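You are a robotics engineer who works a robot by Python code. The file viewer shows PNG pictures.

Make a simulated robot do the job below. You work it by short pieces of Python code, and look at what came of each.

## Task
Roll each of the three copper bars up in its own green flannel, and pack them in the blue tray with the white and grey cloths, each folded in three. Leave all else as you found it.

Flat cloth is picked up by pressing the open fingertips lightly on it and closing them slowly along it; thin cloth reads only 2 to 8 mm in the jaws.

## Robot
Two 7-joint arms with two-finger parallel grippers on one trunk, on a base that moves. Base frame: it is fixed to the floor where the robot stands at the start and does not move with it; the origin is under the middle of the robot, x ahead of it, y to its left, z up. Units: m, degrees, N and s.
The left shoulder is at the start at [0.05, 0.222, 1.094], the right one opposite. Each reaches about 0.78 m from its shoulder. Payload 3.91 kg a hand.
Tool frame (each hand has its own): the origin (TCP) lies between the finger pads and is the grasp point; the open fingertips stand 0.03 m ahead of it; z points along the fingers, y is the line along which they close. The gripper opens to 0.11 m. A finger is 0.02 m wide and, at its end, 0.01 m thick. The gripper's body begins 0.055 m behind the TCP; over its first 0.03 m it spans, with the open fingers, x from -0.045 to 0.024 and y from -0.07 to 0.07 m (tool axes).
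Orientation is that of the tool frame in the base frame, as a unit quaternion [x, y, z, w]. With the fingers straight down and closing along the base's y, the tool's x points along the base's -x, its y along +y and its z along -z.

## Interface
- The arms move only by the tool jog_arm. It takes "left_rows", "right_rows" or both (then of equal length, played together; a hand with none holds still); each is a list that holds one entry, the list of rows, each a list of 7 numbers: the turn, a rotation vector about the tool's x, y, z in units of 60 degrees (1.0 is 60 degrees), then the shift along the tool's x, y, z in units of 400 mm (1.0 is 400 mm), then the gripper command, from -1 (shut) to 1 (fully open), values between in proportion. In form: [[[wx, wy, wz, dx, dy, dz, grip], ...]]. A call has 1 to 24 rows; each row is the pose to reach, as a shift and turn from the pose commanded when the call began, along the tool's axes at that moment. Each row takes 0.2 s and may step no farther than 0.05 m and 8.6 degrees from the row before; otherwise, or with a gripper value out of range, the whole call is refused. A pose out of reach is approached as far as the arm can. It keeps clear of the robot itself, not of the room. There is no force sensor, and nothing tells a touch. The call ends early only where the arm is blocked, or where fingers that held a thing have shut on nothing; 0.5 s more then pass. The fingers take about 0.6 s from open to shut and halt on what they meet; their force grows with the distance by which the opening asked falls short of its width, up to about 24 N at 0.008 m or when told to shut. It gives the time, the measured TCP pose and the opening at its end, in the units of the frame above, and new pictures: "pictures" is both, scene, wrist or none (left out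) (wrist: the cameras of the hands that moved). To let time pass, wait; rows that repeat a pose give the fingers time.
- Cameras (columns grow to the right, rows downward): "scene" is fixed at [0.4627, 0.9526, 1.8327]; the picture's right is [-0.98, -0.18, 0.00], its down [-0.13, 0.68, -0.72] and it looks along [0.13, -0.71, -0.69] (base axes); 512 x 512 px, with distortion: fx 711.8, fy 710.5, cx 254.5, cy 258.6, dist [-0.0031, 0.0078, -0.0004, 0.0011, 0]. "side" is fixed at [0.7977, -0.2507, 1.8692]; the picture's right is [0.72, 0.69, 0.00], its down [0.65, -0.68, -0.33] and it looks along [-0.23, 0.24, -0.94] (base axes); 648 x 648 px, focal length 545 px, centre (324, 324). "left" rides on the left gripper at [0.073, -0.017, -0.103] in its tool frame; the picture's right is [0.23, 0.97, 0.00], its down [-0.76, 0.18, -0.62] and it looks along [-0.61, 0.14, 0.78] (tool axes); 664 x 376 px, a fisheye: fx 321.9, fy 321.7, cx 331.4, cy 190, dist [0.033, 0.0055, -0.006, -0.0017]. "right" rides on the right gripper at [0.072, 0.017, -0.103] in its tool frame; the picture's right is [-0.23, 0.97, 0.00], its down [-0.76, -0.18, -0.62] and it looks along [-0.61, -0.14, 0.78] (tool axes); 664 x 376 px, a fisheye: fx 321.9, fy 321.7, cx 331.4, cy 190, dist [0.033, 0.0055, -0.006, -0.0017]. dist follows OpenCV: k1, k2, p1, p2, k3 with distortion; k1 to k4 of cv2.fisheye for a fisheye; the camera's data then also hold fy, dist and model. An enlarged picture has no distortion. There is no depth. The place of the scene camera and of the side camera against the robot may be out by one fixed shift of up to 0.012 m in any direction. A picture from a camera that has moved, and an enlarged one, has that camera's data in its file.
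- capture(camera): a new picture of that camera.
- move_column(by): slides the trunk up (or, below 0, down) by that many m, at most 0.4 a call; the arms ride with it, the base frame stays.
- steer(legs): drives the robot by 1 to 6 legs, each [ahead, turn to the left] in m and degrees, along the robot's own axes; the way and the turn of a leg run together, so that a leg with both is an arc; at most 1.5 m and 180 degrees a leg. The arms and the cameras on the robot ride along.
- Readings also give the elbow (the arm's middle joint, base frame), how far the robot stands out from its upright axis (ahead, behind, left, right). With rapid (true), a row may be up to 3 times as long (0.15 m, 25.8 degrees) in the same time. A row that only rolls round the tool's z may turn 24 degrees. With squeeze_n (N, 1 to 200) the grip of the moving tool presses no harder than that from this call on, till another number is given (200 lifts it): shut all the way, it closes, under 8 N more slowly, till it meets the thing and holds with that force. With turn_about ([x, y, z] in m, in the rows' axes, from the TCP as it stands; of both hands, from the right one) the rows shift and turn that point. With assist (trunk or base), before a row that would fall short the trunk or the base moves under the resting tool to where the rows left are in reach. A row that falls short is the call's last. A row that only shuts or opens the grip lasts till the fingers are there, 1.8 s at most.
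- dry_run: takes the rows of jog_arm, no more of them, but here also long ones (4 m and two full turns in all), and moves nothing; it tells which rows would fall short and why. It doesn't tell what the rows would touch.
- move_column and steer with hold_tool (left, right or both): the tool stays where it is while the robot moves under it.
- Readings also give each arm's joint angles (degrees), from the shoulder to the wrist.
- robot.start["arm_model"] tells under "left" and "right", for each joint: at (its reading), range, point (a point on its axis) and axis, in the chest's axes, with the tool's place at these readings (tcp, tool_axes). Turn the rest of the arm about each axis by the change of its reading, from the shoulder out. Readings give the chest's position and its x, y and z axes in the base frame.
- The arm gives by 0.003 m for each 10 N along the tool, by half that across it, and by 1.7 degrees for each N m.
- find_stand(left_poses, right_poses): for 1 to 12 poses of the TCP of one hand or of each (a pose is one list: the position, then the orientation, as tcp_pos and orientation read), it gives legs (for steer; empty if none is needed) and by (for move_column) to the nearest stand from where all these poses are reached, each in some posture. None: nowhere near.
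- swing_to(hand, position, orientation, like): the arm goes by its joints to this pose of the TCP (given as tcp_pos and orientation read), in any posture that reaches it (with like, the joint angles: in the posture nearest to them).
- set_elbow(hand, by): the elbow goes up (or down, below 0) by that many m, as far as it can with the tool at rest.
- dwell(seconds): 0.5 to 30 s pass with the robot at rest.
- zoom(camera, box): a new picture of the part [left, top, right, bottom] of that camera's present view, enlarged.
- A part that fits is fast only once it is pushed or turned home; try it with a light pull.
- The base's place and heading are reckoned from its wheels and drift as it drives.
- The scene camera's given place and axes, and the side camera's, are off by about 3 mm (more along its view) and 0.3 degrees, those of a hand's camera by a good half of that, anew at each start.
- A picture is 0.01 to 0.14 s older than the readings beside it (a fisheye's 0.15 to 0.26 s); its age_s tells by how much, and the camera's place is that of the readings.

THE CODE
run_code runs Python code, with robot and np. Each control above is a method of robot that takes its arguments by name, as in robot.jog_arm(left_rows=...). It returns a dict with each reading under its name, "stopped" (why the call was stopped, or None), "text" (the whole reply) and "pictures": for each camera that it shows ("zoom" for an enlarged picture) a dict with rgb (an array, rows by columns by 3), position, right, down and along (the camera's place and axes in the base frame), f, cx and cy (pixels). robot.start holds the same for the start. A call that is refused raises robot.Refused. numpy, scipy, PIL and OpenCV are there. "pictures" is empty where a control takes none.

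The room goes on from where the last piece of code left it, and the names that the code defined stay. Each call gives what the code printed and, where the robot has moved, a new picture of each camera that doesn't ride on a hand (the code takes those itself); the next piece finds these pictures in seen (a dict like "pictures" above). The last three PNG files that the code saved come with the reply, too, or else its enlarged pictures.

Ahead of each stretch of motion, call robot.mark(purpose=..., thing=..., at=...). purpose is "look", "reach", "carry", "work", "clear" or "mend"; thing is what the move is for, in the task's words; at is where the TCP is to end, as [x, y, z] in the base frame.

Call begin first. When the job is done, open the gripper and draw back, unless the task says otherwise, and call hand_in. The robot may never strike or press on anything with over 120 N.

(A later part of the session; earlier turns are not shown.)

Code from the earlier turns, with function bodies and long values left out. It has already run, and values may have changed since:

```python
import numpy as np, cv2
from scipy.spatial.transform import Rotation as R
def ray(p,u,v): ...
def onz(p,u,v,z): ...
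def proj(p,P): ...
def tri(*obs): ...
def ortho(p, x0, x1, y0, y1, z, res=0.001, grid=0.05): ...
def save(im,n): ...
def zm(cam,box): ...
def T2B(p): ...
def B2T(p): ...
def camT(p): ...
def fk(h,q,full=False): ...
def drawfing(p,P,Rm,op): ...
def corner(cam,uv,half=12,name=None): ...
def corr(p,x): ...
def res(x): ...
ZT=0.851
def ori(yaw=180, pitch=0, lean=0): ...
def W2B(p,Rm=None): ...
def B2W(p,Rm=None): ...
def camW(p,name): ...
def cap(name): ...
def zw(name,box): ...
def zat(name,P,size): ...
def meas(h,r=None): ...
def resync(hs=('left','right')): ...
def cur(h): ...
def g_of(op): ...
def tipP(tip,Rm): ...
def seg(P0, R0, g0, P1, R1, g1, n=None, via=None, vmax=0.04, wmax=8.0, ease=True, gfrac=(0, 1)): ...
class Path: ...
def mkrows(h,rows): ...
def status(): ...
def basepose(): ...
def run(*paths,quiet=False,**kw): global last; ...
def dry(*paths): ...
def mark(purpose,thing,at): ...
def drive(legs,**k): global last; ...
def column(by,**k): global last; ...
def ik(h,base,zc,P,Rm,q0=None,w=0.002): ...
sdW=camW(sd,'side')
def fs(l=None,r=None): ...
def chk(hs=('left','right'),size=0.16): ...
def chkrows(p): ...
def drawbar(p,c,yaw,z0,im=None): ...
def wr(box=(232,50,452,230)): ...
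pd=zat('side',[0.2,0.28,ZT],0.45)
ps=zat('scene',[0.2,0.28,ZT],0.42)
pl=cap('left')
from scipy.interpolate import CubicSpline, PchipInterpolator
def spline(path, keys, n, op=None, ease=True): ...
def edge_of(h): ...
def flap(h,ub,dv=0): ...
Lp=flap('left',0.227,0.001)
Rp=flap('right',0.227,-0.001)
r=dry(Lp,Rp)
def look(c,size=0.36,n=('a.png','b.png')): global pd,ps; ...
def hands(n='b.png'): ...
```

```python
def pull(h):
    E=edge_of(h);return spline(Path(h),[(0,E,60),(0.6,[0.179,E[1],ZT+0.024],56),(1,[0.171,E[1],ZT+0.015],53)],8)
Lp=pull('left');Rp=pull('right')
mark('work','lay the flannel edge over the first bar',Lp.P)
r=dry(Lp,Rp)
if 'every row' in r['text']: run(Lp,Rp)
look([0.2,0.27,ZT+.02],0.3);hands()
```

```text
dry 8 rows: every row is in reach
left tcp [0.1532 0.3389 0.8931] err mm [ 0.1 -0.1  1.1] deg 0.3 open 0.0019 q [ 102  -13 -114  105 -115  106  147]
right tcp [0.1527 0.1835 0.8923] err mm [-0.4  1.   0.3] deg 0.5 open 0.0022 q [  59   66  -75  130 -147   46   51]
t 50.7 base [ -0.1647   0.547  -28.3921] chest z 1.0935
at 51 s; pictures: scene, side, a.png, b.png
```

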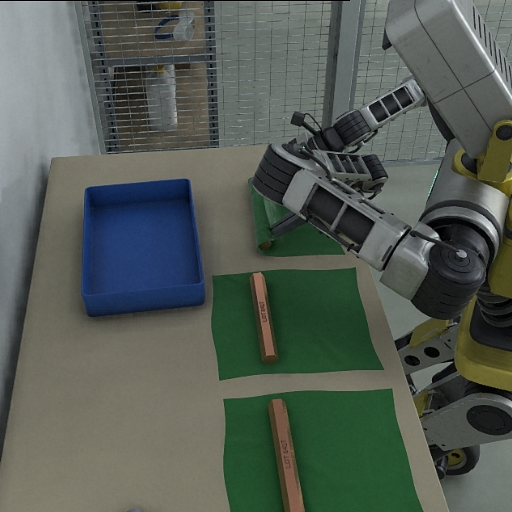

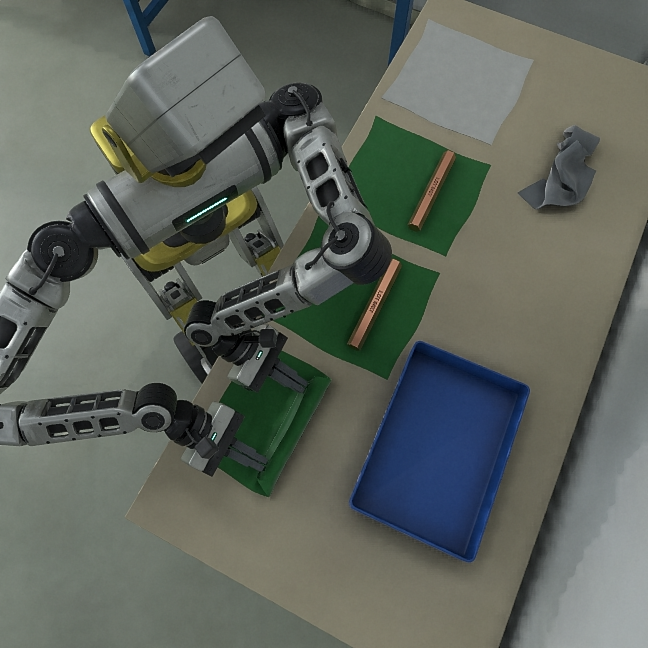

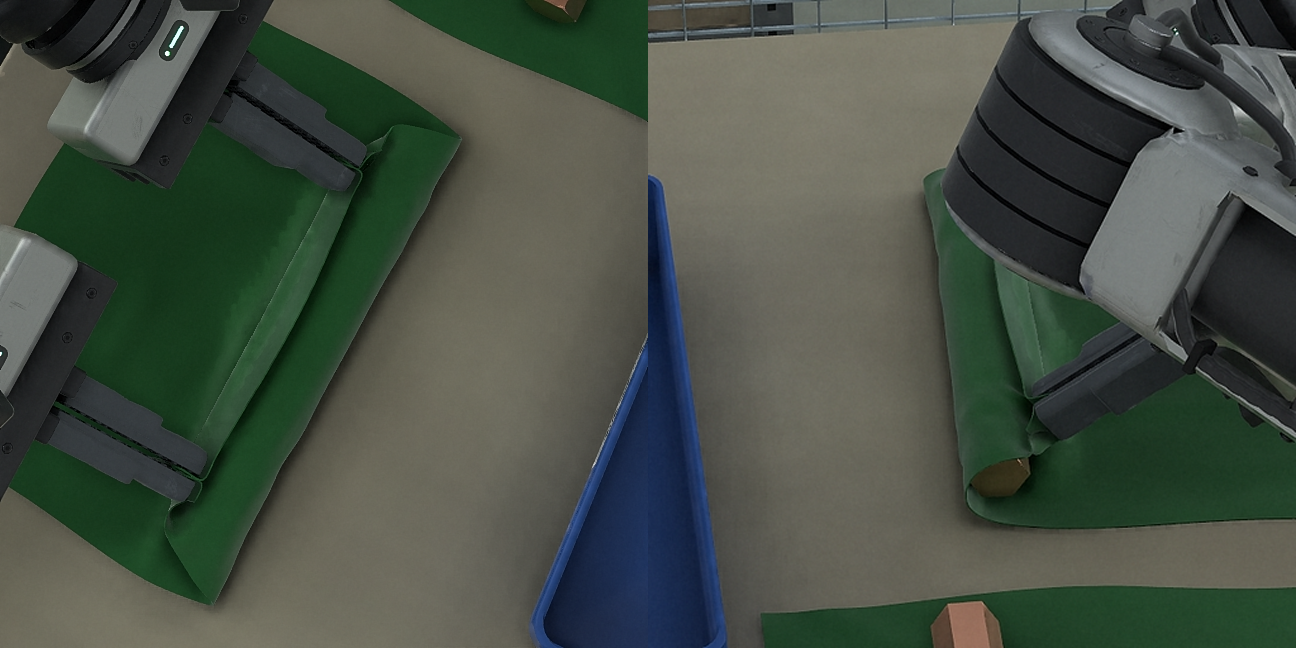

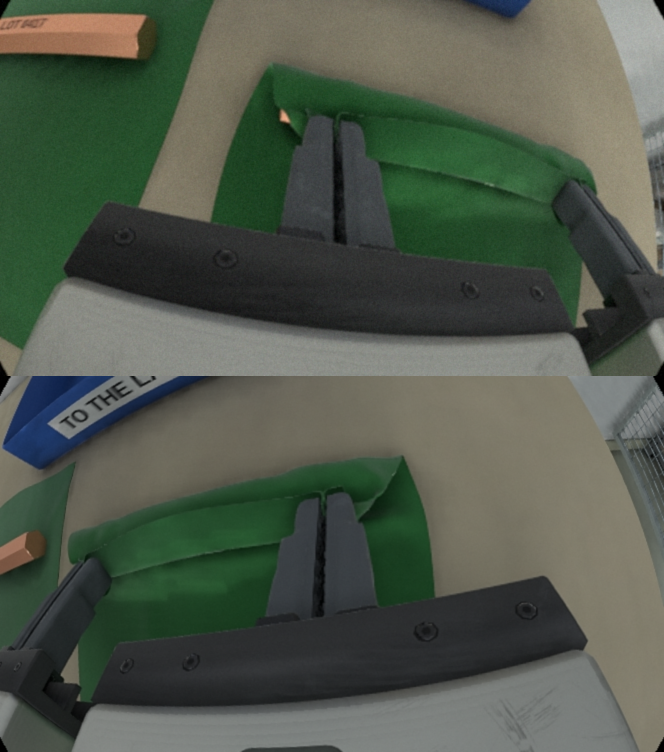

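```python
mark('clear','first green flannel',[0.16,0.55,0.99])
Lp=Path('left').by([-0.003,0.012,0],op=0.03,n=4).by([-0.02,0.003,0.02],n=3).to([0.20,0.56,0.99],ori(180,20),op=0.04,via=[[0.13,0.36,0.97]],n=9)
Rp=Path('right').by([-0.003,-0.012,0],op=0.03,n=4).by([-0.02,-0.003,0.02],n=3).to([0.175,0.263,0.955],ori(180,50),op=0.10,via=[[0.13,0.17,0.95]],n=9,gfrac=(0.4,1))
print(chkrows(Lp),chkrows(Rp))
r=dry(Lp,Rp)
if 'every row' in r['text']: run(Lp,Rp)
look([0.2,0.27,ZT+.02],0.3);hands()
```

```text
(np.float64(0.034), np.float64(4.6)) (np.float64(0.017), np.float64(0.4))
dry 16 rows: every row is in reach
left tcp [0.1994 0.5609 0.9904] err mm [-0.6  0.9  0.4] deg 0.3 open 0.0391 q [ 120   52 -100  142  -86   93  116]
right tcp [0.1753 0.2625 0.9552] err mm [ 0.3 -0.5  0.2] deg 0.4 open 0.1001 q [  71   49  -73  134 -139   71   58]
t 54.3 base [ -0.1647   0.547  -28.3921] chest z 1.0932
at 54 s; pictures: scene, side, a.png, b.png
```

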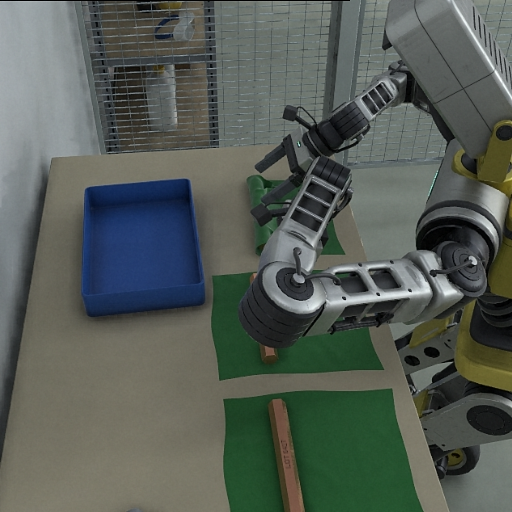

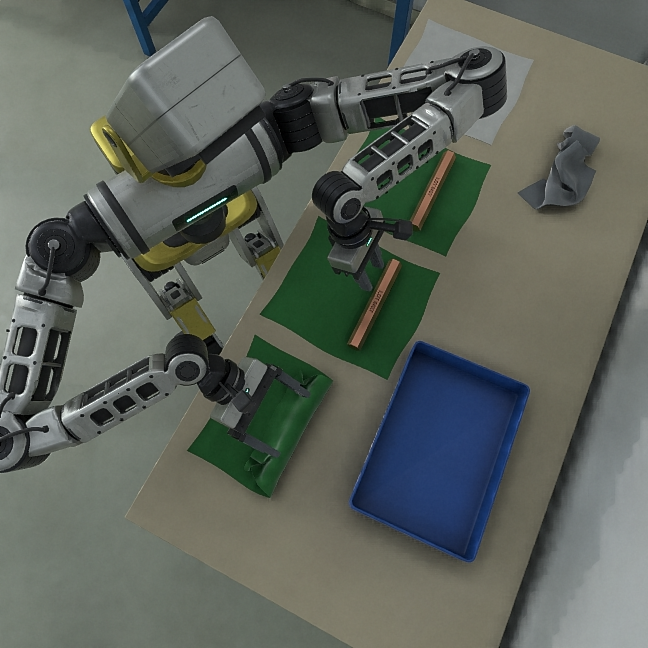

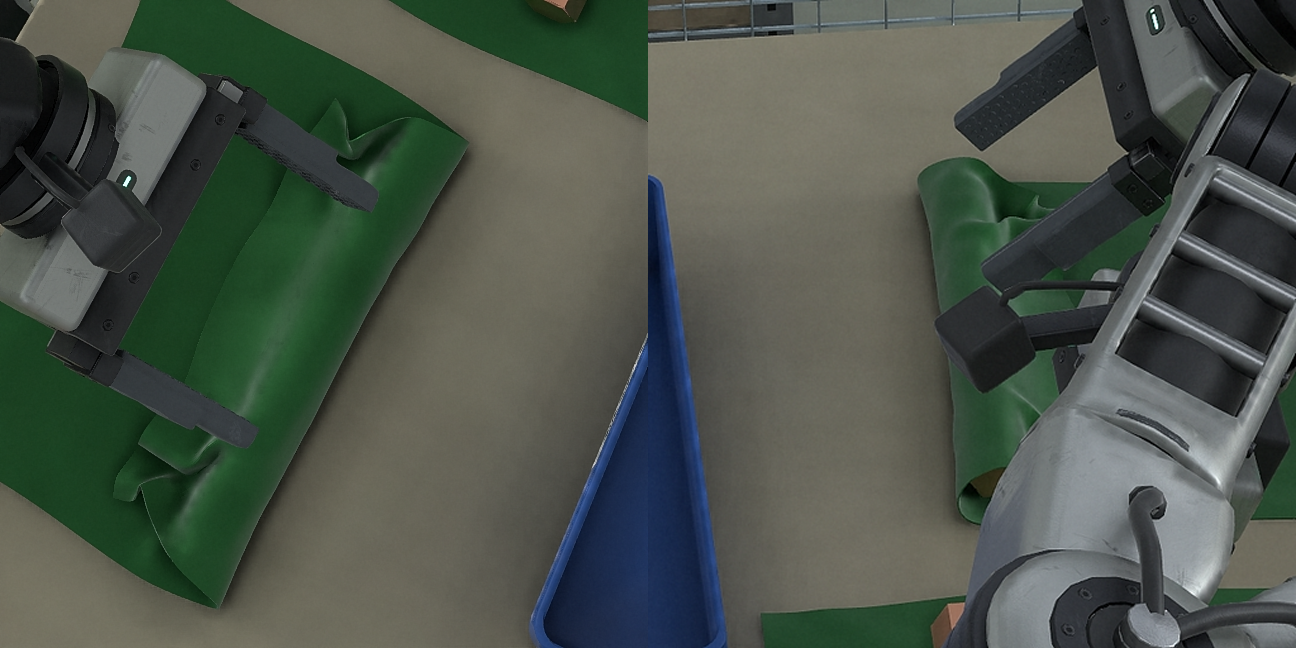

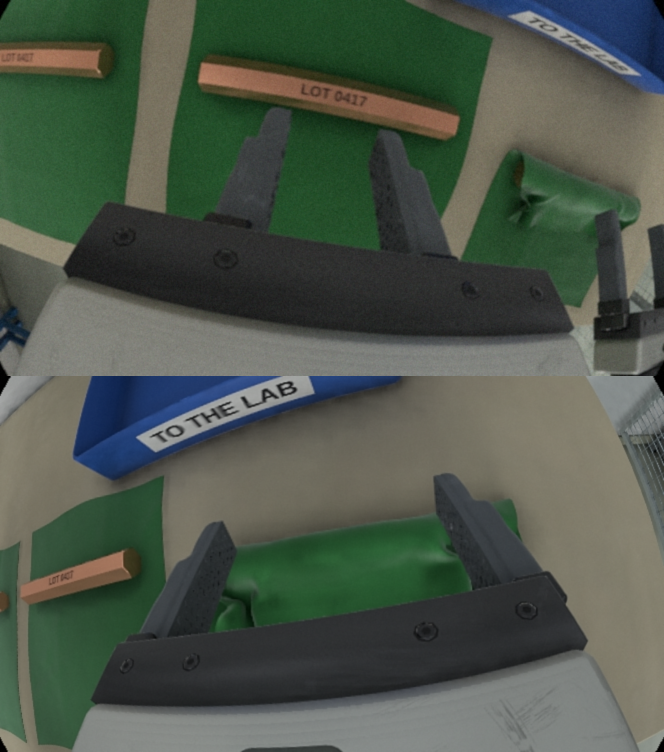

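```python
def Epose(E,pitch,yaw=0):
    Rm=R.from_rotvec([0,0,np.radians(yaw)]).as_matrix()@ori(180,pitch);return np.array(E,float)-0.03*Rm[:,2]+0.01*Rm[:,0],Rm
def stroke(h,uc,vc,r=0.016,zc=0.014,pitch=55,press=0.0015,bias=1.0,V=None,edge=25,yaw=0,op=0.10,path=None,n=12,zmin=0.004,nappr=None):
    ph=np.radians(90-pitch);nn=np.array([np.sin(ph),np.cos(ph)]);d=np.array([np.cos(ph),-np.sin(ph)])
    c=np.array([0,zc]);L=min((zc+(r-press)*nn[1]-zmin)/np.sin(ph),0.047)
    if V is not None: L=min(L,V+0.003)
    E0=c+(r-press)*nn+L*d
    a=ph/2+np.radians(bias);Vv=L-0.003
    E1=E0+2*Vv*np.cos(ph/2)*np.array([-np.cos(a),np.sin(a)])
    pts=[E0+(E1-E0)*t for t in np.linspace(0,1,30)]
    for t in np.linspace(0,np.radians(edge),10)[1:]:
        pts.append(E1+r*np.array([-t+np.sin(ph-t)-np.sin(ph),np.cos(ph-t)-np.cos(ph)]))
    pts=np.array(pts);sl=np.r_[0,np.cumsum(np.linalg.norm(np.diff(pts,axis=0),axis=1))]
    cy,sy=np.cos(np.radians(yaw)),np.sin(np.radians(yaw))
    W=lambda e:np.array([uc+e[0]*cy,vc+e[0]*sy,ZT+e[1]])
    p=path or Path(h)
    P0,Rm=Epose(W(E0),pitch,yaw)
    hi=max(p.P[2],P0[2]+0.03)
    out=np.array([cy,sy,0])
    p.to(P0,Rm,op=op,via=[[p.P[0],p.P[1],hi+0.008],P0+out*0.018+[0,0,hi-P0[2]+0.012],P0+out*0.016+[0,0,0.004]],n=nappr,vmax=0.022)
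    for i in range(1,n+1):
        x=i/n;x=x*x/(2*.15*.85) if x<.15 else (1-(1-x)**2/(2*.15*.85) if x>.85 else (x-.075)/.85)
        e=np.array([np.interp(x*sl[-1],sl,pts[:,j]) for j in range(2)]);P,Rm=Epose(W(e),pitch,yaw);p.rows.append((P,Rm,p.g))
    p.P=P;p.expect=uc-Vv-r*np.radians(edge)
    print('stroke E0',W(E0),'end',W(e),'roll ends near u',round(p.expect,3))
    return p
Rp=stroke('right',0.2125,0.263)
print(chkrows(Rp),len(Rp.rows))
mark('work','roll the first bar up in its flannel',Rp.P)
r=dry(Rp)
if 'every row' in r['text']: run(Rp)
look([0.17,0.27,ZT+.02],0.3);hands()
```

```text
stroke E0 [0.2521 0.263  0.855 ] end [0.1751 0.263  0.8789] roll ends near u 0.17
(np.float64(0.022), np.float64(0.9)) 19
dry 19 rows: every row is in reach
left tcp [0.1994 0.5604 0.9903] err mm [-0.6  0.4  0.3] deg 0.3 open 0.0391 q [ 120   52 -100  142  -86   93  116]
right tcp [0.1558 0.2625 0.9041] err mm [-0.5 -0.5 -0.2] deg 0.2 open 0.1001 q [  59   54  -77  137 -158   63   63]
t 58.4 base [ -0.1647   0.547  -28.3921] chest z 1.0937
at 58 s; pictures: scene, side, a.png, b.png
```

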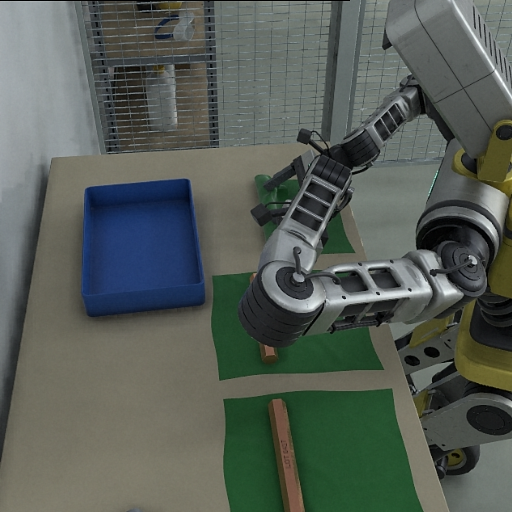

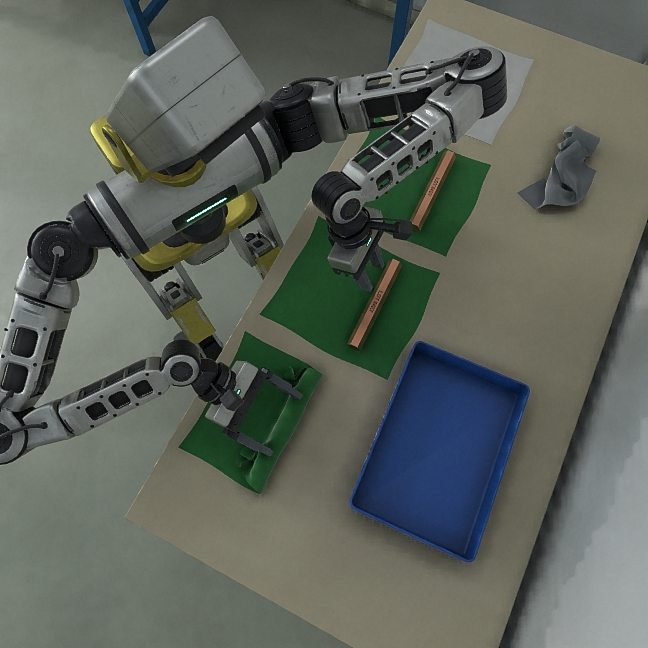

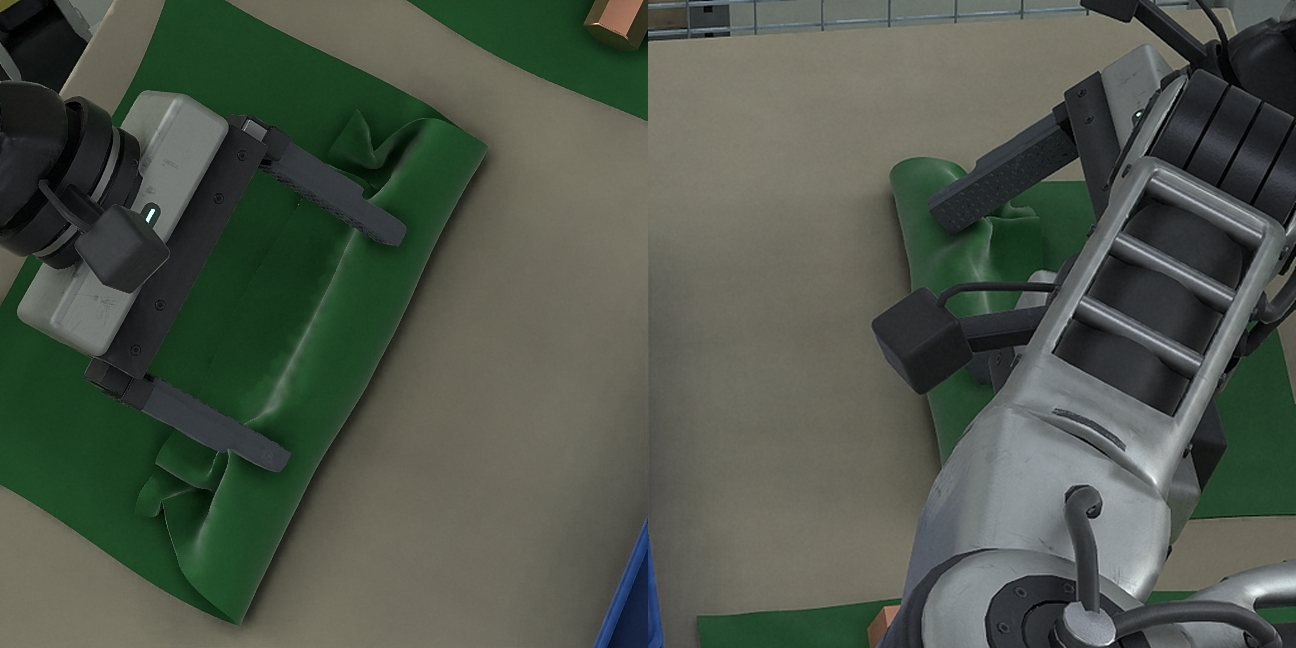

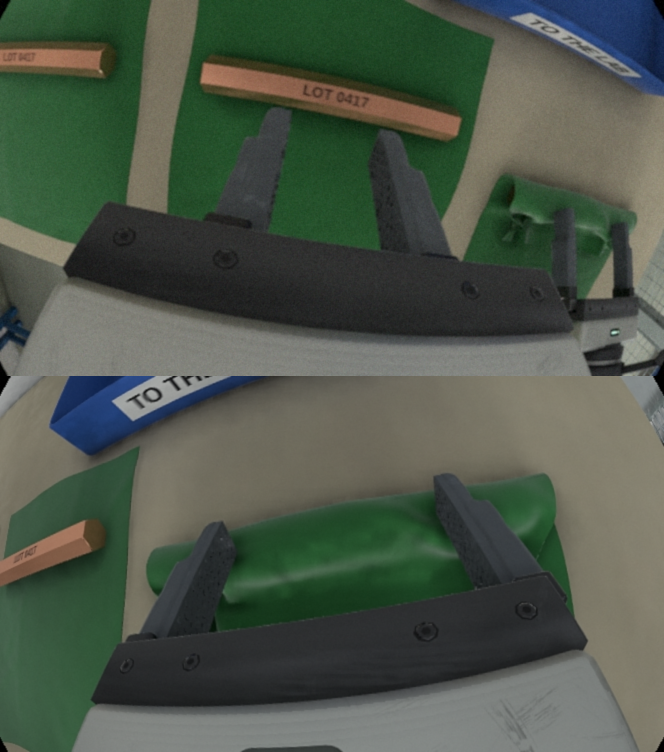

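```python
Lz=zw('left',[480,150,600,270]);save(cv2.convertScaleAbs(Lz['rgb'],alpha=1.5),'b.png')
o=ortho(pd,0.0,0.3,0.1,0.43,ZT+0.02,res=0.0005,grid=0.02);save(cv2.convertScaleAbs(o,alpha=1.4),'a.png')
print(onz(pd,320,315,ZT+.025),onz(pd,390,350,ZT+.014))
```

```text
[0.1654 0.2727 0.876 ] [0.1999 0.2741 0.865 ]
at 58 s; pictures: b.png, a.png
```

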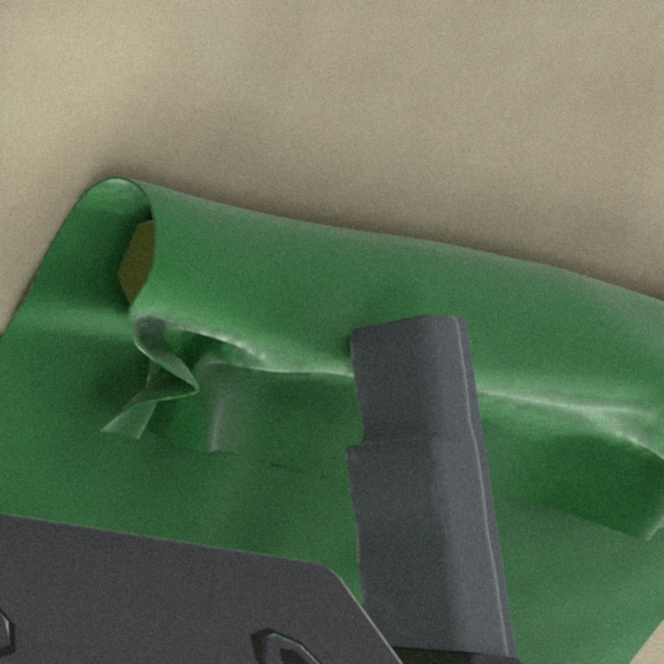

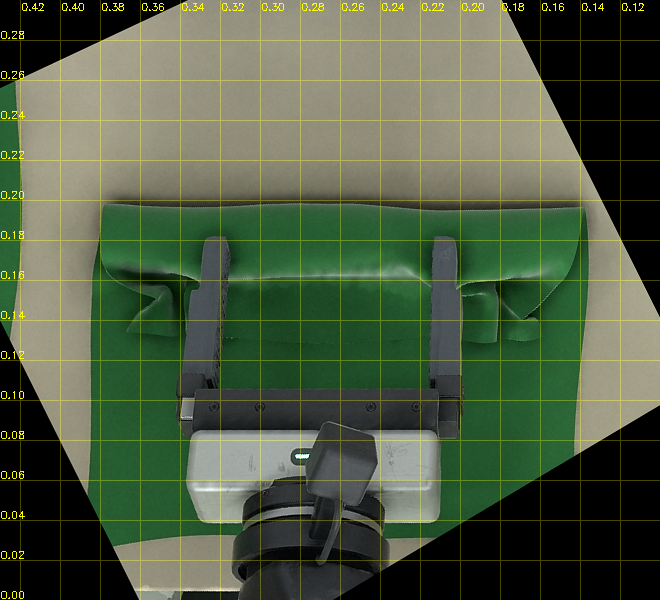

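```python
for p in((252,333),(253,336),(245,332),(183,447),(188,451),(179,447)): print(p,onz(sdW,*p,ZT+.0015))
for p in((336,384),(330,376),(333,378),(322,373),(277,500),(268,497),(270,498),(260,494)): print(p,onz(sdW,*p,ZT+.012))
for p in((118,275),(133,228),(130,304),(153,220)):
    o_,d_=ray(Lz,*p);print(p,o_+d_*(0.364-o_[1])/d_[1])
save(ortho(cap('side'),0.0,0.35,0.08,0.48,ZT+0.0015,res=0.0006,grid=0.02),'a.png')
```

```text
(252, 333) [0.0339 0.3953 0.8525]
(253, 336) [0.0386 0.3907 0.8525]
(245, 332) [0.0206 0.391  0.8525]
(183, 447) [0.0275 0.1468 0.8525]
(188, 451) [0.0394 0.1447 0.8525]
(179, 447) [0.0209 0.1435 0.8525]
(336, 384) [0.2271 0.3747 0.863 ]
(330, 376) [0.2102 0.3835 0.863 ]
(333, 378) [0.217  0.3825 0.863 ]
(322, 373) [0.1941 0.382  0.863 ]
(277, 500) [0.2257 0.1422 0.863 ]
(268, 497) [0.2092 0.1395 0.863 ]
(270, 498) [0.2131 0.1396 0.863 ]
(260, 494) [0.1942 0.1377 0.863 ]
(118, 275) [0.1727 0.364  0.8547]
(133, 228) [0.1853 0.364  0.853 ]
(130, 304) [0.1676 0.364  0.8625]
(153, 220) [0.1893 0.364  0.8583]
at 58 s; pictures: a.png
```

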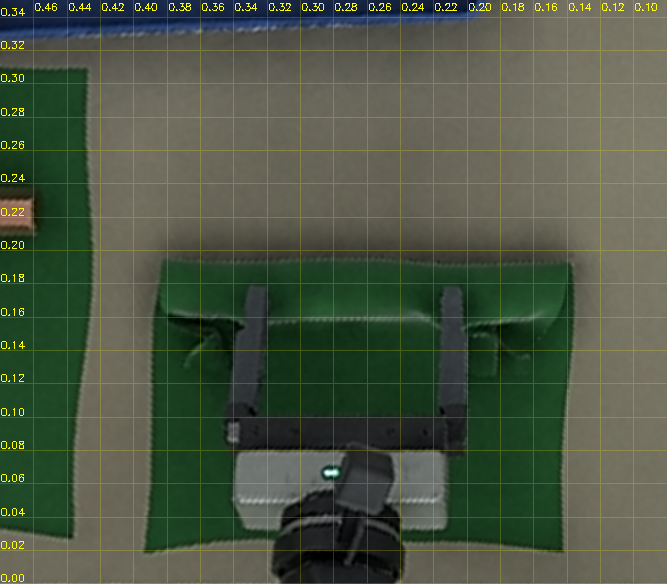

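```python
def tipstroke(h,uc,vc,ztop,a=0.014,press=0.003,pitch=20,yaw=0,op=0.10,path=None,end=100,grow=0.0015,n=9,clear=0.012,nappr=None):
    Rr=a/np.cos(np.pi/6);p_=np.radians(pitch)
    T0=np.array([-Rr/2,ztop])+0.008*np.array([np.cos(p_),np.sin(p_)])-[0,press]
    def disp(th):
        d=np.zeros(2);t1=min(th,p_);d+=[-2*a*np.sin(t1),-2*a*(1-np.cos(t1))]
        if th>p_:
            b0=p_-np.pi/6;b1=min(th,np.pi/3)-np.pi/6;d+=[-2*Rr*(np.sin(b1)-np.sin(b0)),2*Rr*(np.cos(b1)-np.cos(b0))]
        if th>np.pi/3:
            t3=th-np.pi/3;d+=[-2*a*np.sin(t3),-2*a*(1-np.cos(t3))]
        return d+[0,grow*th/np.radians(100)]
    cy,sy=np.cos(np.radians(yaw)),np.sin(np.radians(yaw));Rm=R.from_rotvec([0,0,np.radians(yaw)]).as_matrix()@ori(180,pitch)
    W=lambda e:tipP([uc+e[0]*cy,vc+e[0]*sy,e[1]],Rm)
    p=path or Path(h);P0=W(T0)
    hi=max(p.P[2]+0.004,P0[2]+press+clear)
    p.to(P0,Rm,op=op,via=[[p.P[0]-0.003,p.P[1],hi+0.008],[P0[0],P0[1],hi+0.012],P0+[0,0,0.01]],n=nappr,vmax=0.02)
    p.hold(1)
    for i in range(1,n+1):
        x=i/n;x=x*x/(2*.15*.85) if x<.15 else (1-(1-x)**2/(2*.15*.85) if x>.85 else (x-.075)/.85)
        P=W(T0+disp(np.radians(end)*x));p.rows.append((P,Rm,p.g))
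    p.P=P;print('tip from',T0+[uc,0],'to',T0+disp(np.radians(end))+[uc,0]);return p
Rp=tipstroke('right',0.179,0.263,0.8795)
print(chkrows(Rp),len(Rp.rows))
mark('work','roll the first bar up in its flannel',Rp.P)
r=dry(Rp)
if 'every row' in r['text']: run(Rp)
def rollview(vc,uc=0.15,box=None,hc='left'):
    global pd,Lz
    pd=zat('side',[uc,vc,ZT],0.4)
    o=cv2.convertScaleAbs(ortho(pd,-0.01,0.25,vc-0.17,vc+0.17,ZT+0.005,res=0.0005,grid=0.02),alpha=1.4)
    save(o,'a.png')
rollview(0.263)
Lz=zw('left',[470,170,590,290]);save(cv2.convertScaleAbs(Lz['rgb'],alpha=1.5),'b.png')
```

```text
tip from [0.1784 0.8792] to [0.1291 0.8687]
(np.float64(0.009), np.float64(7.3)) 16
dry 16 rows: every row is in reach
left tcp [0.1994 0.5604 0.9903] err mm [-0.6  0.4  0.3] deg 0.3 open 0.0391 q [ 120   52 -100  142  -86   93  116]
right tcp [0.1188 0.2633 0.897 ] err mm [-0.   0.3  0.2] deg 0.2 open 0.1001 q [  73   46  -76  129 -114   86   52]
t 61.9 base [ -0.1647   0.547  -28.3921] chest z 1.0939
at 62 s; pictures: scene, side, a.png, b.png
```

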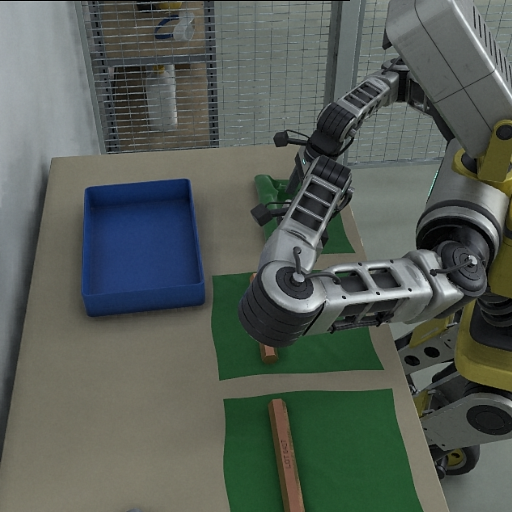

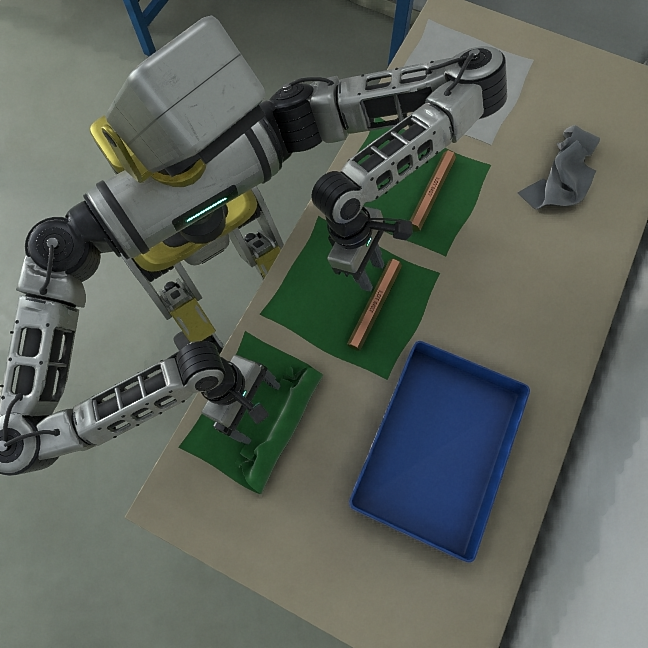

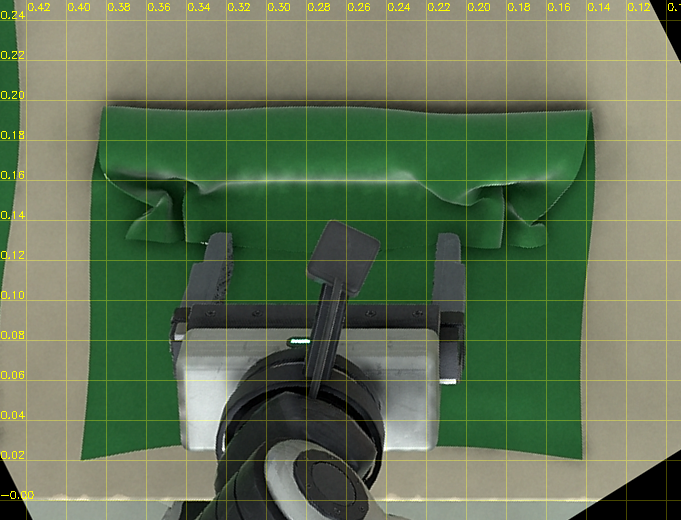

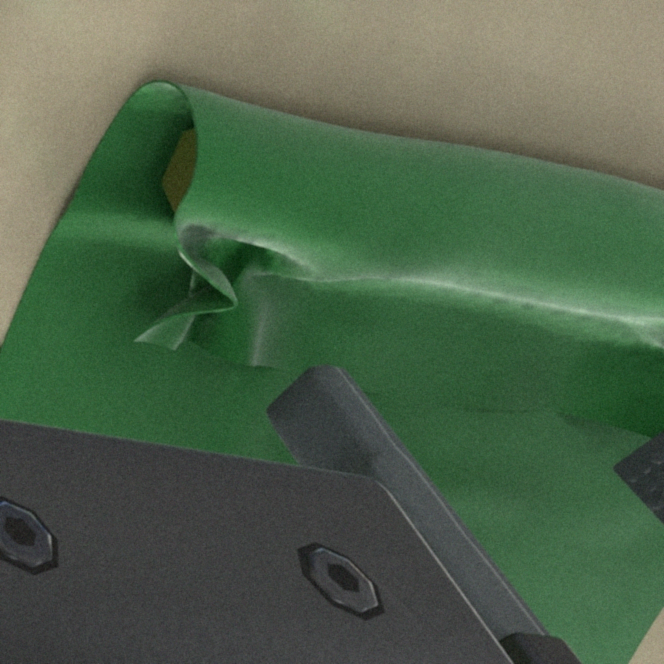

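```python
def walk_geom(a=0.014,x0=0.004,p1=32,p2=12,end=100,half=0.0085):
    # 2D, x = rolling direction, origin under the bar's centre; returns tip centre and pitch against the bar's turn
    sd_=2*a*np.tan(np.pi/6)
    def mat(th,q):   # material point q (from first bottom centre) after turning th
        q=np.array(q,float);piv=np.array([sd_/2,0.])
        while th>1e-9:
            t=np.radians(min(th,60));c,s_=np.cos(t),np.sin(t);d=q-piv
            q=piv+np.array([c*d[0]+s_*d[1],-s_*d[0]+c*d[1]]);th-=60;piv=piv+[sd_,0]
        return q
    C2=np.array([-sd_/2,2*a]);l=x0+sd_/2;out=[]
    Fq=C2+(2*half-l)*np.array([-0.5,-np.sin(np.pi/3)])
    for th in np.linspace(0,end,101):
        p=np.interp(th,[p1,58],[p1,p2]);bk=np.array([-np.cos(np.radians(p)),np.sin(np.radians(p))])
        if th<=p1: T=mat(th,[x0,2*a])+half*bk
        elif th<=60+p2: T=mat(th,C2)+(half-l)*bk
        else: T=mat(th,Fq)-half*bk
        out.append([T[0],T[1]-2*a,p])
    return np.array(out)
def walk_pose(uc,vc,ztop,g,yaw=0):
    Rm=R.from_rotvec([0,0,np.radians(yaw)]).as_matrix()@ori(180,g[2])
    return tipP([uc-g[0]*np.cos(np.radians(yaw)),vc-g[0]*np.sin(np.radians(yaw)),ztop+g[1]],Rm),Rm
def walk_press(h,uc,vc,ztop,a=0.014,press=0.005,yaw=0,path=None,op=0.10,n=None):
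    G=walk_geom(a);P0,Rm=walk_pose(uc,vc,ztop-press,G[0],yaw);p=path or Path(h)
    hi=P0[2]+press+0.018
    return p.to(P0,Rm,op=op,via=[[p.P[0]-0.002,p.P[1],max(hi,p.P[2])+0.004],[P0[0],P0[1],hi+0.004],P0+[0,0,0.012]],vmax=0.015,n=n)
def walk_drag(h,uc,vc,ztop,a=0.014,press=0.005,yaw=0,path=None,n=9,grow=0.001,end=100):
    G=walk_geom(a,end=end);p=path or Path(h)
    for i in range(1,n+1):
        k=int(round(100*i/n));P,Rm=walk_pose(uc,vc,ztop-press+grow*k/100,G[k],yaw);p.rows.append((P,Rm,p.g))
    p.P,p.R=P,Rm
    return p.by([-0.002,0,0.017],n=2,ease=False)
print(walk_geom()[::10])
Rp=walk_press('right',0.179,0.263,0.8785);print(chkrows(Rp),len(Rp.rows))
mark('work','roll the first bar up in its flannel',Rp.P)
run(Rp)
Lz=zw('left',[470,170,590,290]);save(cv2.convertScaleAbs(Lz['rgb'],alpha=1.5),'b.png')
```

```text
[[-0.0032  0.0045 32.    ]
 [ 0.0017  0.0048 32.    ]
 [ 0.0066  0.0042 32.    ]
 [ 0.0113  0.0028 32.    ]
 [ 0.0169  0.0023 25.8462]
 [ 0.0225  0.0013 18.1538]
 [ 0.0278 -0.0007 12.    ]
 [ 0.0326 -0.0012 12.    ]
 [ 0.0375 -0.0018 12.    ]
 [ 0.0423 -0.0031 12.    ]
 [ 0.0468 -0.0052 12.    ]]
(np.float64(0.013), np.float64(2.1)) 7
left tcp [0.199  0.5607 0.9907] err mm [-1.   0.7  0.7] deg 0.4 open 0.0391 q [ 120   52 -100  142  -86   93  117]
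right tcp [0.1668 0.263  0.9075] err mm [ 0.5 -0.   4.1] deg 0.4 open 0.1001 q [  72   44  -76  126 -125   79   52]
t 63.6 base [ -0.1647   0.547  -28.3921] chest z 1.0941
at 64 s; pictures: scene, side, b.png
```

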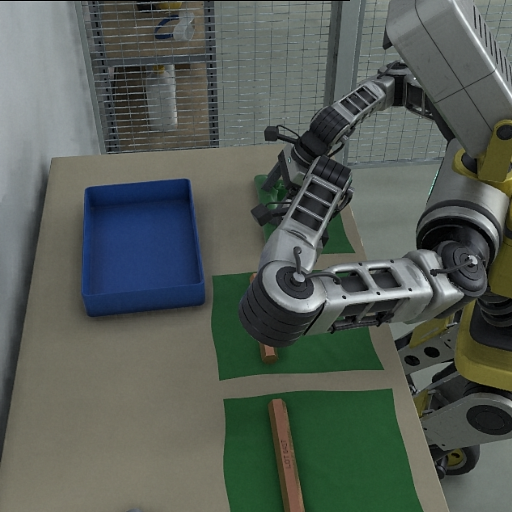

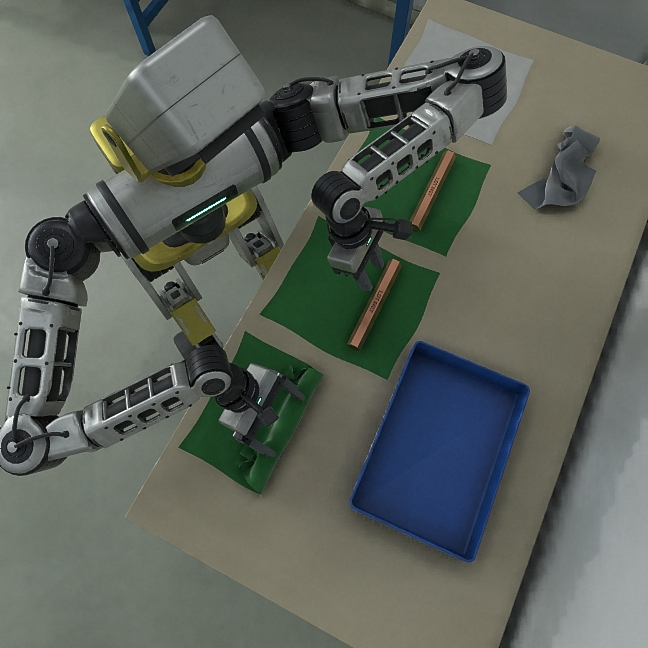

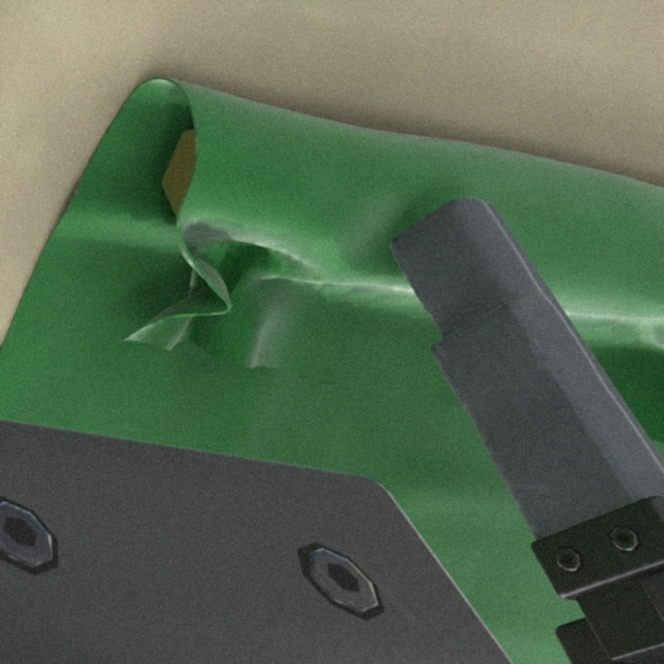

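```python
Rp=walk_drag('right',0.179,0.263,0.878);print(chkrows(Rp),len(Rp.rows))
run(Rp)
rollview(0.263)
Lz=zw('left',[450,190,570,310]);save(cv2.convertScaleAbs(Lz['rgb'],alpha=1.5),'b.png')
```

```text
(np.float64(0.009), np.float64(9.2)) 11
Traceback (most recent call last):
  File "code36", line 3, in <module>
    run(Rp)
    ~~~^^^^
  File "code11", line 91, in run
    last=robot.jog_arm(**a,**kw)
Refused: row 5 steps farther than a row can; nothing moved
at 64 s; pictures: scene, side
```

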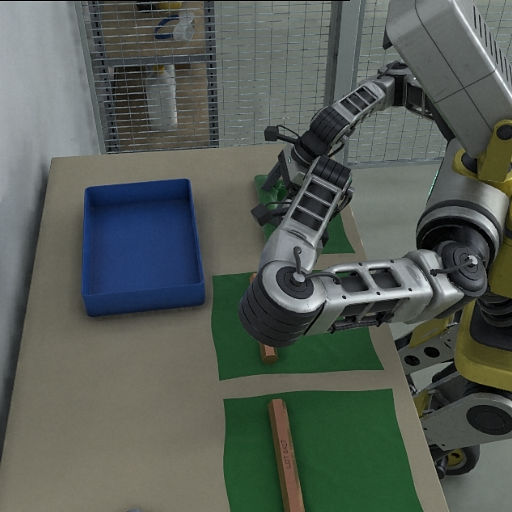

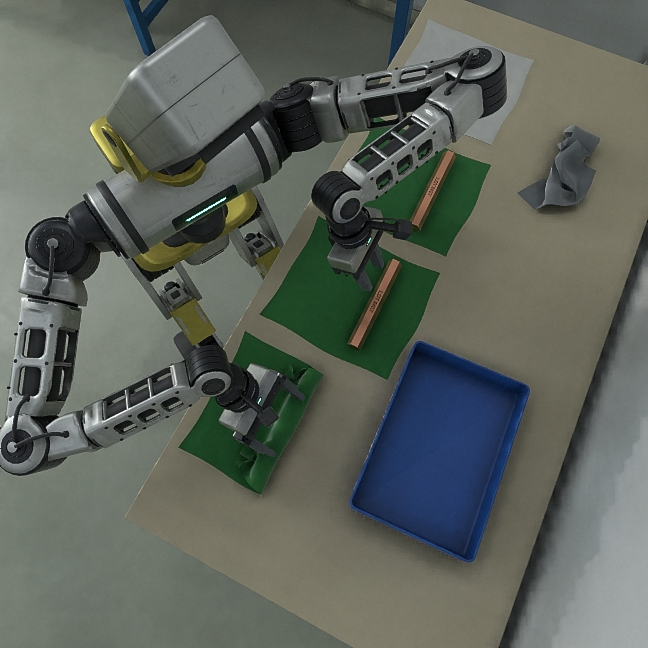

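```python
Rp=walk_drag('right',0.179,0.263,0.878,n=11);print(chkrows(Rp),len(Rp.rows))
run(Rp)
rollview(0.263)
Lz=zw('left',[450,190,570,310]);save(cv2.convertScaleAbs(Lz['rgb'],alpha=1.5),'b.png')
```

```text
(np.float64(0.009), np.float64(7.7)) 13
left tcp [0.1995 0.5605 0.9904] err mm [-0.5  0.5  0.4] deg 0.3 open 0.0391 q [ 120   52 -100  142  -86   93  116]
right tcp [0.1235 0.2626 0.9159] err mm [-0.5 -0.4  0.7] deg 0.3 open 0.1001 q [  78   41  -75  122 -103   93   50]
t 66.6 base [ -0.1647   0.547  -28.3921] chest z 1.0931
at 67 s; pictures: scene, side, a.png, b.png
```

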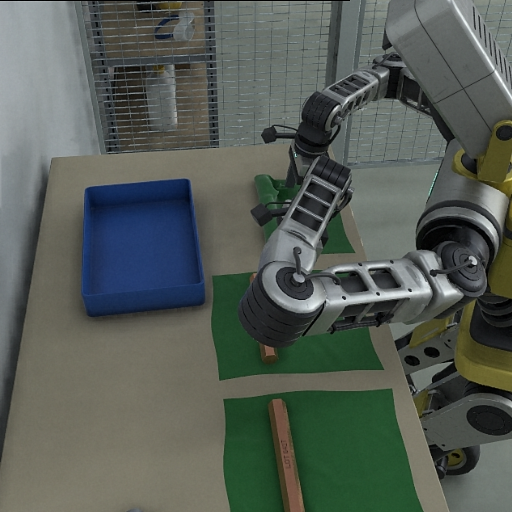

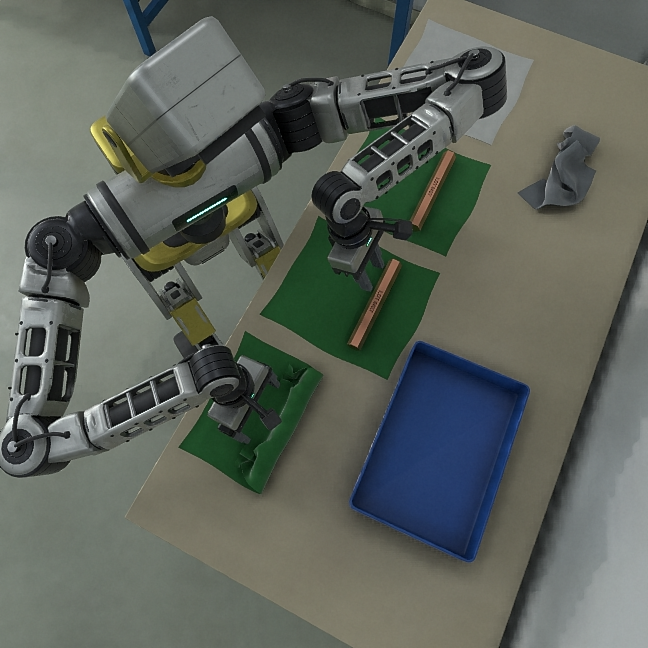

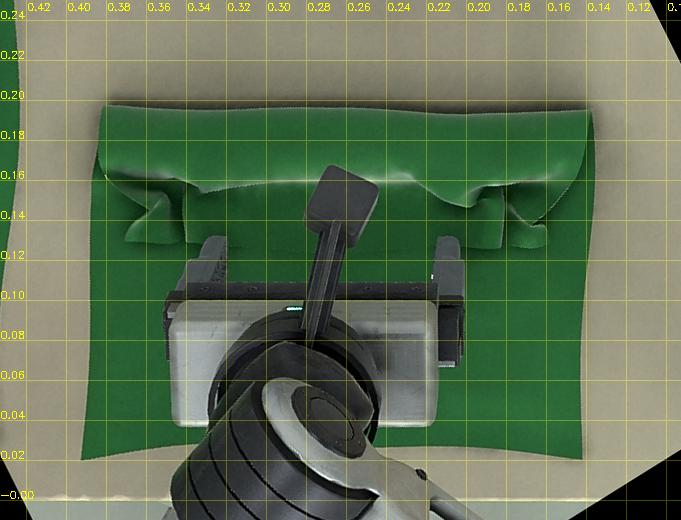

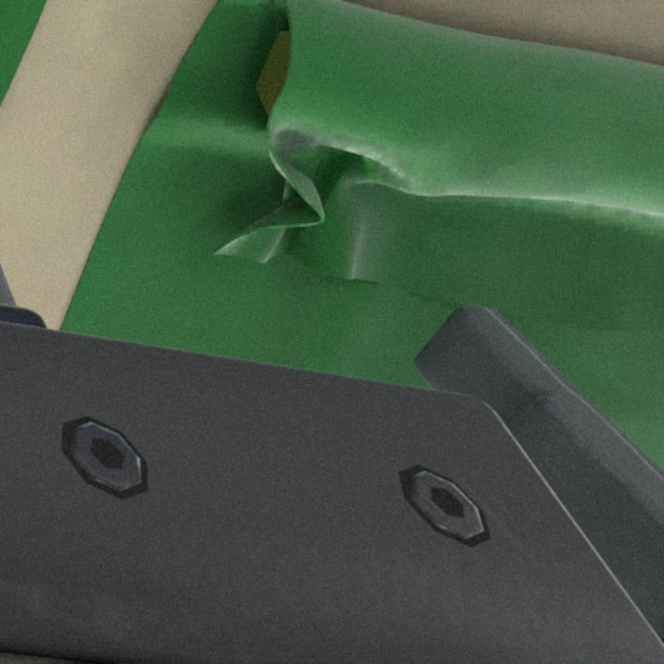

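```python
def gpose(h,c,p,op,w,d=0.004,yaw=0,lift=0):
    Rm=R.from_rotvec([0,0,np.radians(yaw)]).as_matrix()@ori(90 if h=='left' else -90,p)
    return np.array(c,float)+(d-0.03)*Rm[:,2]+[0,0,lift+max(0,op-w)/2*abs(np.sin(np.radians(p)))],Rm
def add(path,P,Rm,op): path.rows.append((P,Rm,g_of(op)));path.P,path.R,path.g=P,Rm,g_of(op)
def rat_close(path,c,w,op,p0=-20,**k):
    for o,oc in(((op+w)/2,(op+w)/2),(w,w),(w,0),(w,0)): add(path,*gpose(path.h,c,p0,o,w,**k),oc)
    return path
def rat_turn(path,c,c1,w,p0=-20,p1=22,n=6,**k):
    for i in range(1,n+1):
        t=i/n;add(path,*gpose(path.h,np.array(c)*(1-t)+np.array(c1)*t,p0+(p1-p0)*t,w,w,lift=0.002*np.sin(np.pi*min(t*0.85,1)),**k),0)
    return path
def rat_open(path,c,w,op,p1=22,**k):
    add(path,*gpose(path.h,c,p1,w+0.008,w,lift=0.001,**k),w+0.008);add(path,*gpose(path.h,c,p1,op,w,lift=0.001,**k),op);return path
def rat_back(path,c,w,op,p0=-20,p1=22,n=6,**k):
    for i in range(1,n+1):
        t=i/n;add(path,*gpose(path.h,c,p1+(p0-p1)*t,op,w,lift=0.001*(1-t)+0.003*np.sin(np.pi*t),**k),op)
    return path
cA=np.array([0.179,0.264,0.864]);w=0.029;op=0.056
P0,R0=gpose('right',cA,-20,op,w)
Rp=Path('right').to(P0+[0.008,0,0.03],R0,op=op,via=[[0.13,0.263,0.96]],gfrac=(0,0.5)).to(P0,n=3)
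print(chkrows(Rp),len(Rp.rows))
mark('work','roll the first bar up in its flannel',Rp.P)
T=Path('right');T.rows=list(Rp.rows);rat_close(T,cA,w,op);rat_turn(T,cA,cA+[0,0,.0015],w)
r=dry(T)
if 'every row' in r['text']:
    run(Rp)
    Lz=zw('left',[470,150,600,280]);save(cv2.convertScaleAbs(Lz['rgb'],alpha=1.5),'a.png')
    run(rat_close(Path('right'),cA,w,op))
    Lz=zw('left',[470,150,600,280]);save(cv2.convertScaleAbs(Lz['rgb'],alpha=1.5),'b.png')
    save(cap('right')['rgb'],'c.png')
```

```text
(np.float64(0.013), np.float64(7.9)) 18
dry 28 rows: every row is in reach
left tcp [0.1997 0.5602 0.9902] err mm [-0.3  0.2  0.2] deg 0.3 open 0.0391 q [ 121   52 -101  142  -86   92  116]
right tcp [0.1875 0.2637 0.893 ] err mm [-0.4 -0.3 -0. ] deg 0.3 open 0.0561 q [ 92  16 -97  76 -76 101 -58]
t 70.6 base [ -0.1647   0.547  -28.3921] chest z 1.0935
left tcp [0.1995 0.5604 0.9903] err mm [-0.5  0.4  0.3] deg 0.3 open 0.0391 q [ 121   52 -101  142  -86   92  116]
right tcp [0.1871 0.2638 0.89  ] err mm [-0.8 -0.2  1.6] deg 0.4 open 0.0273 q [ 92  16 -97  76 -76 101 -58]
t 72.2 base [ -0.1647   0.547  -28.3921] chest z 1.0935
at 72 s; pictures: scene, side, a.png, b.png, c.png
```

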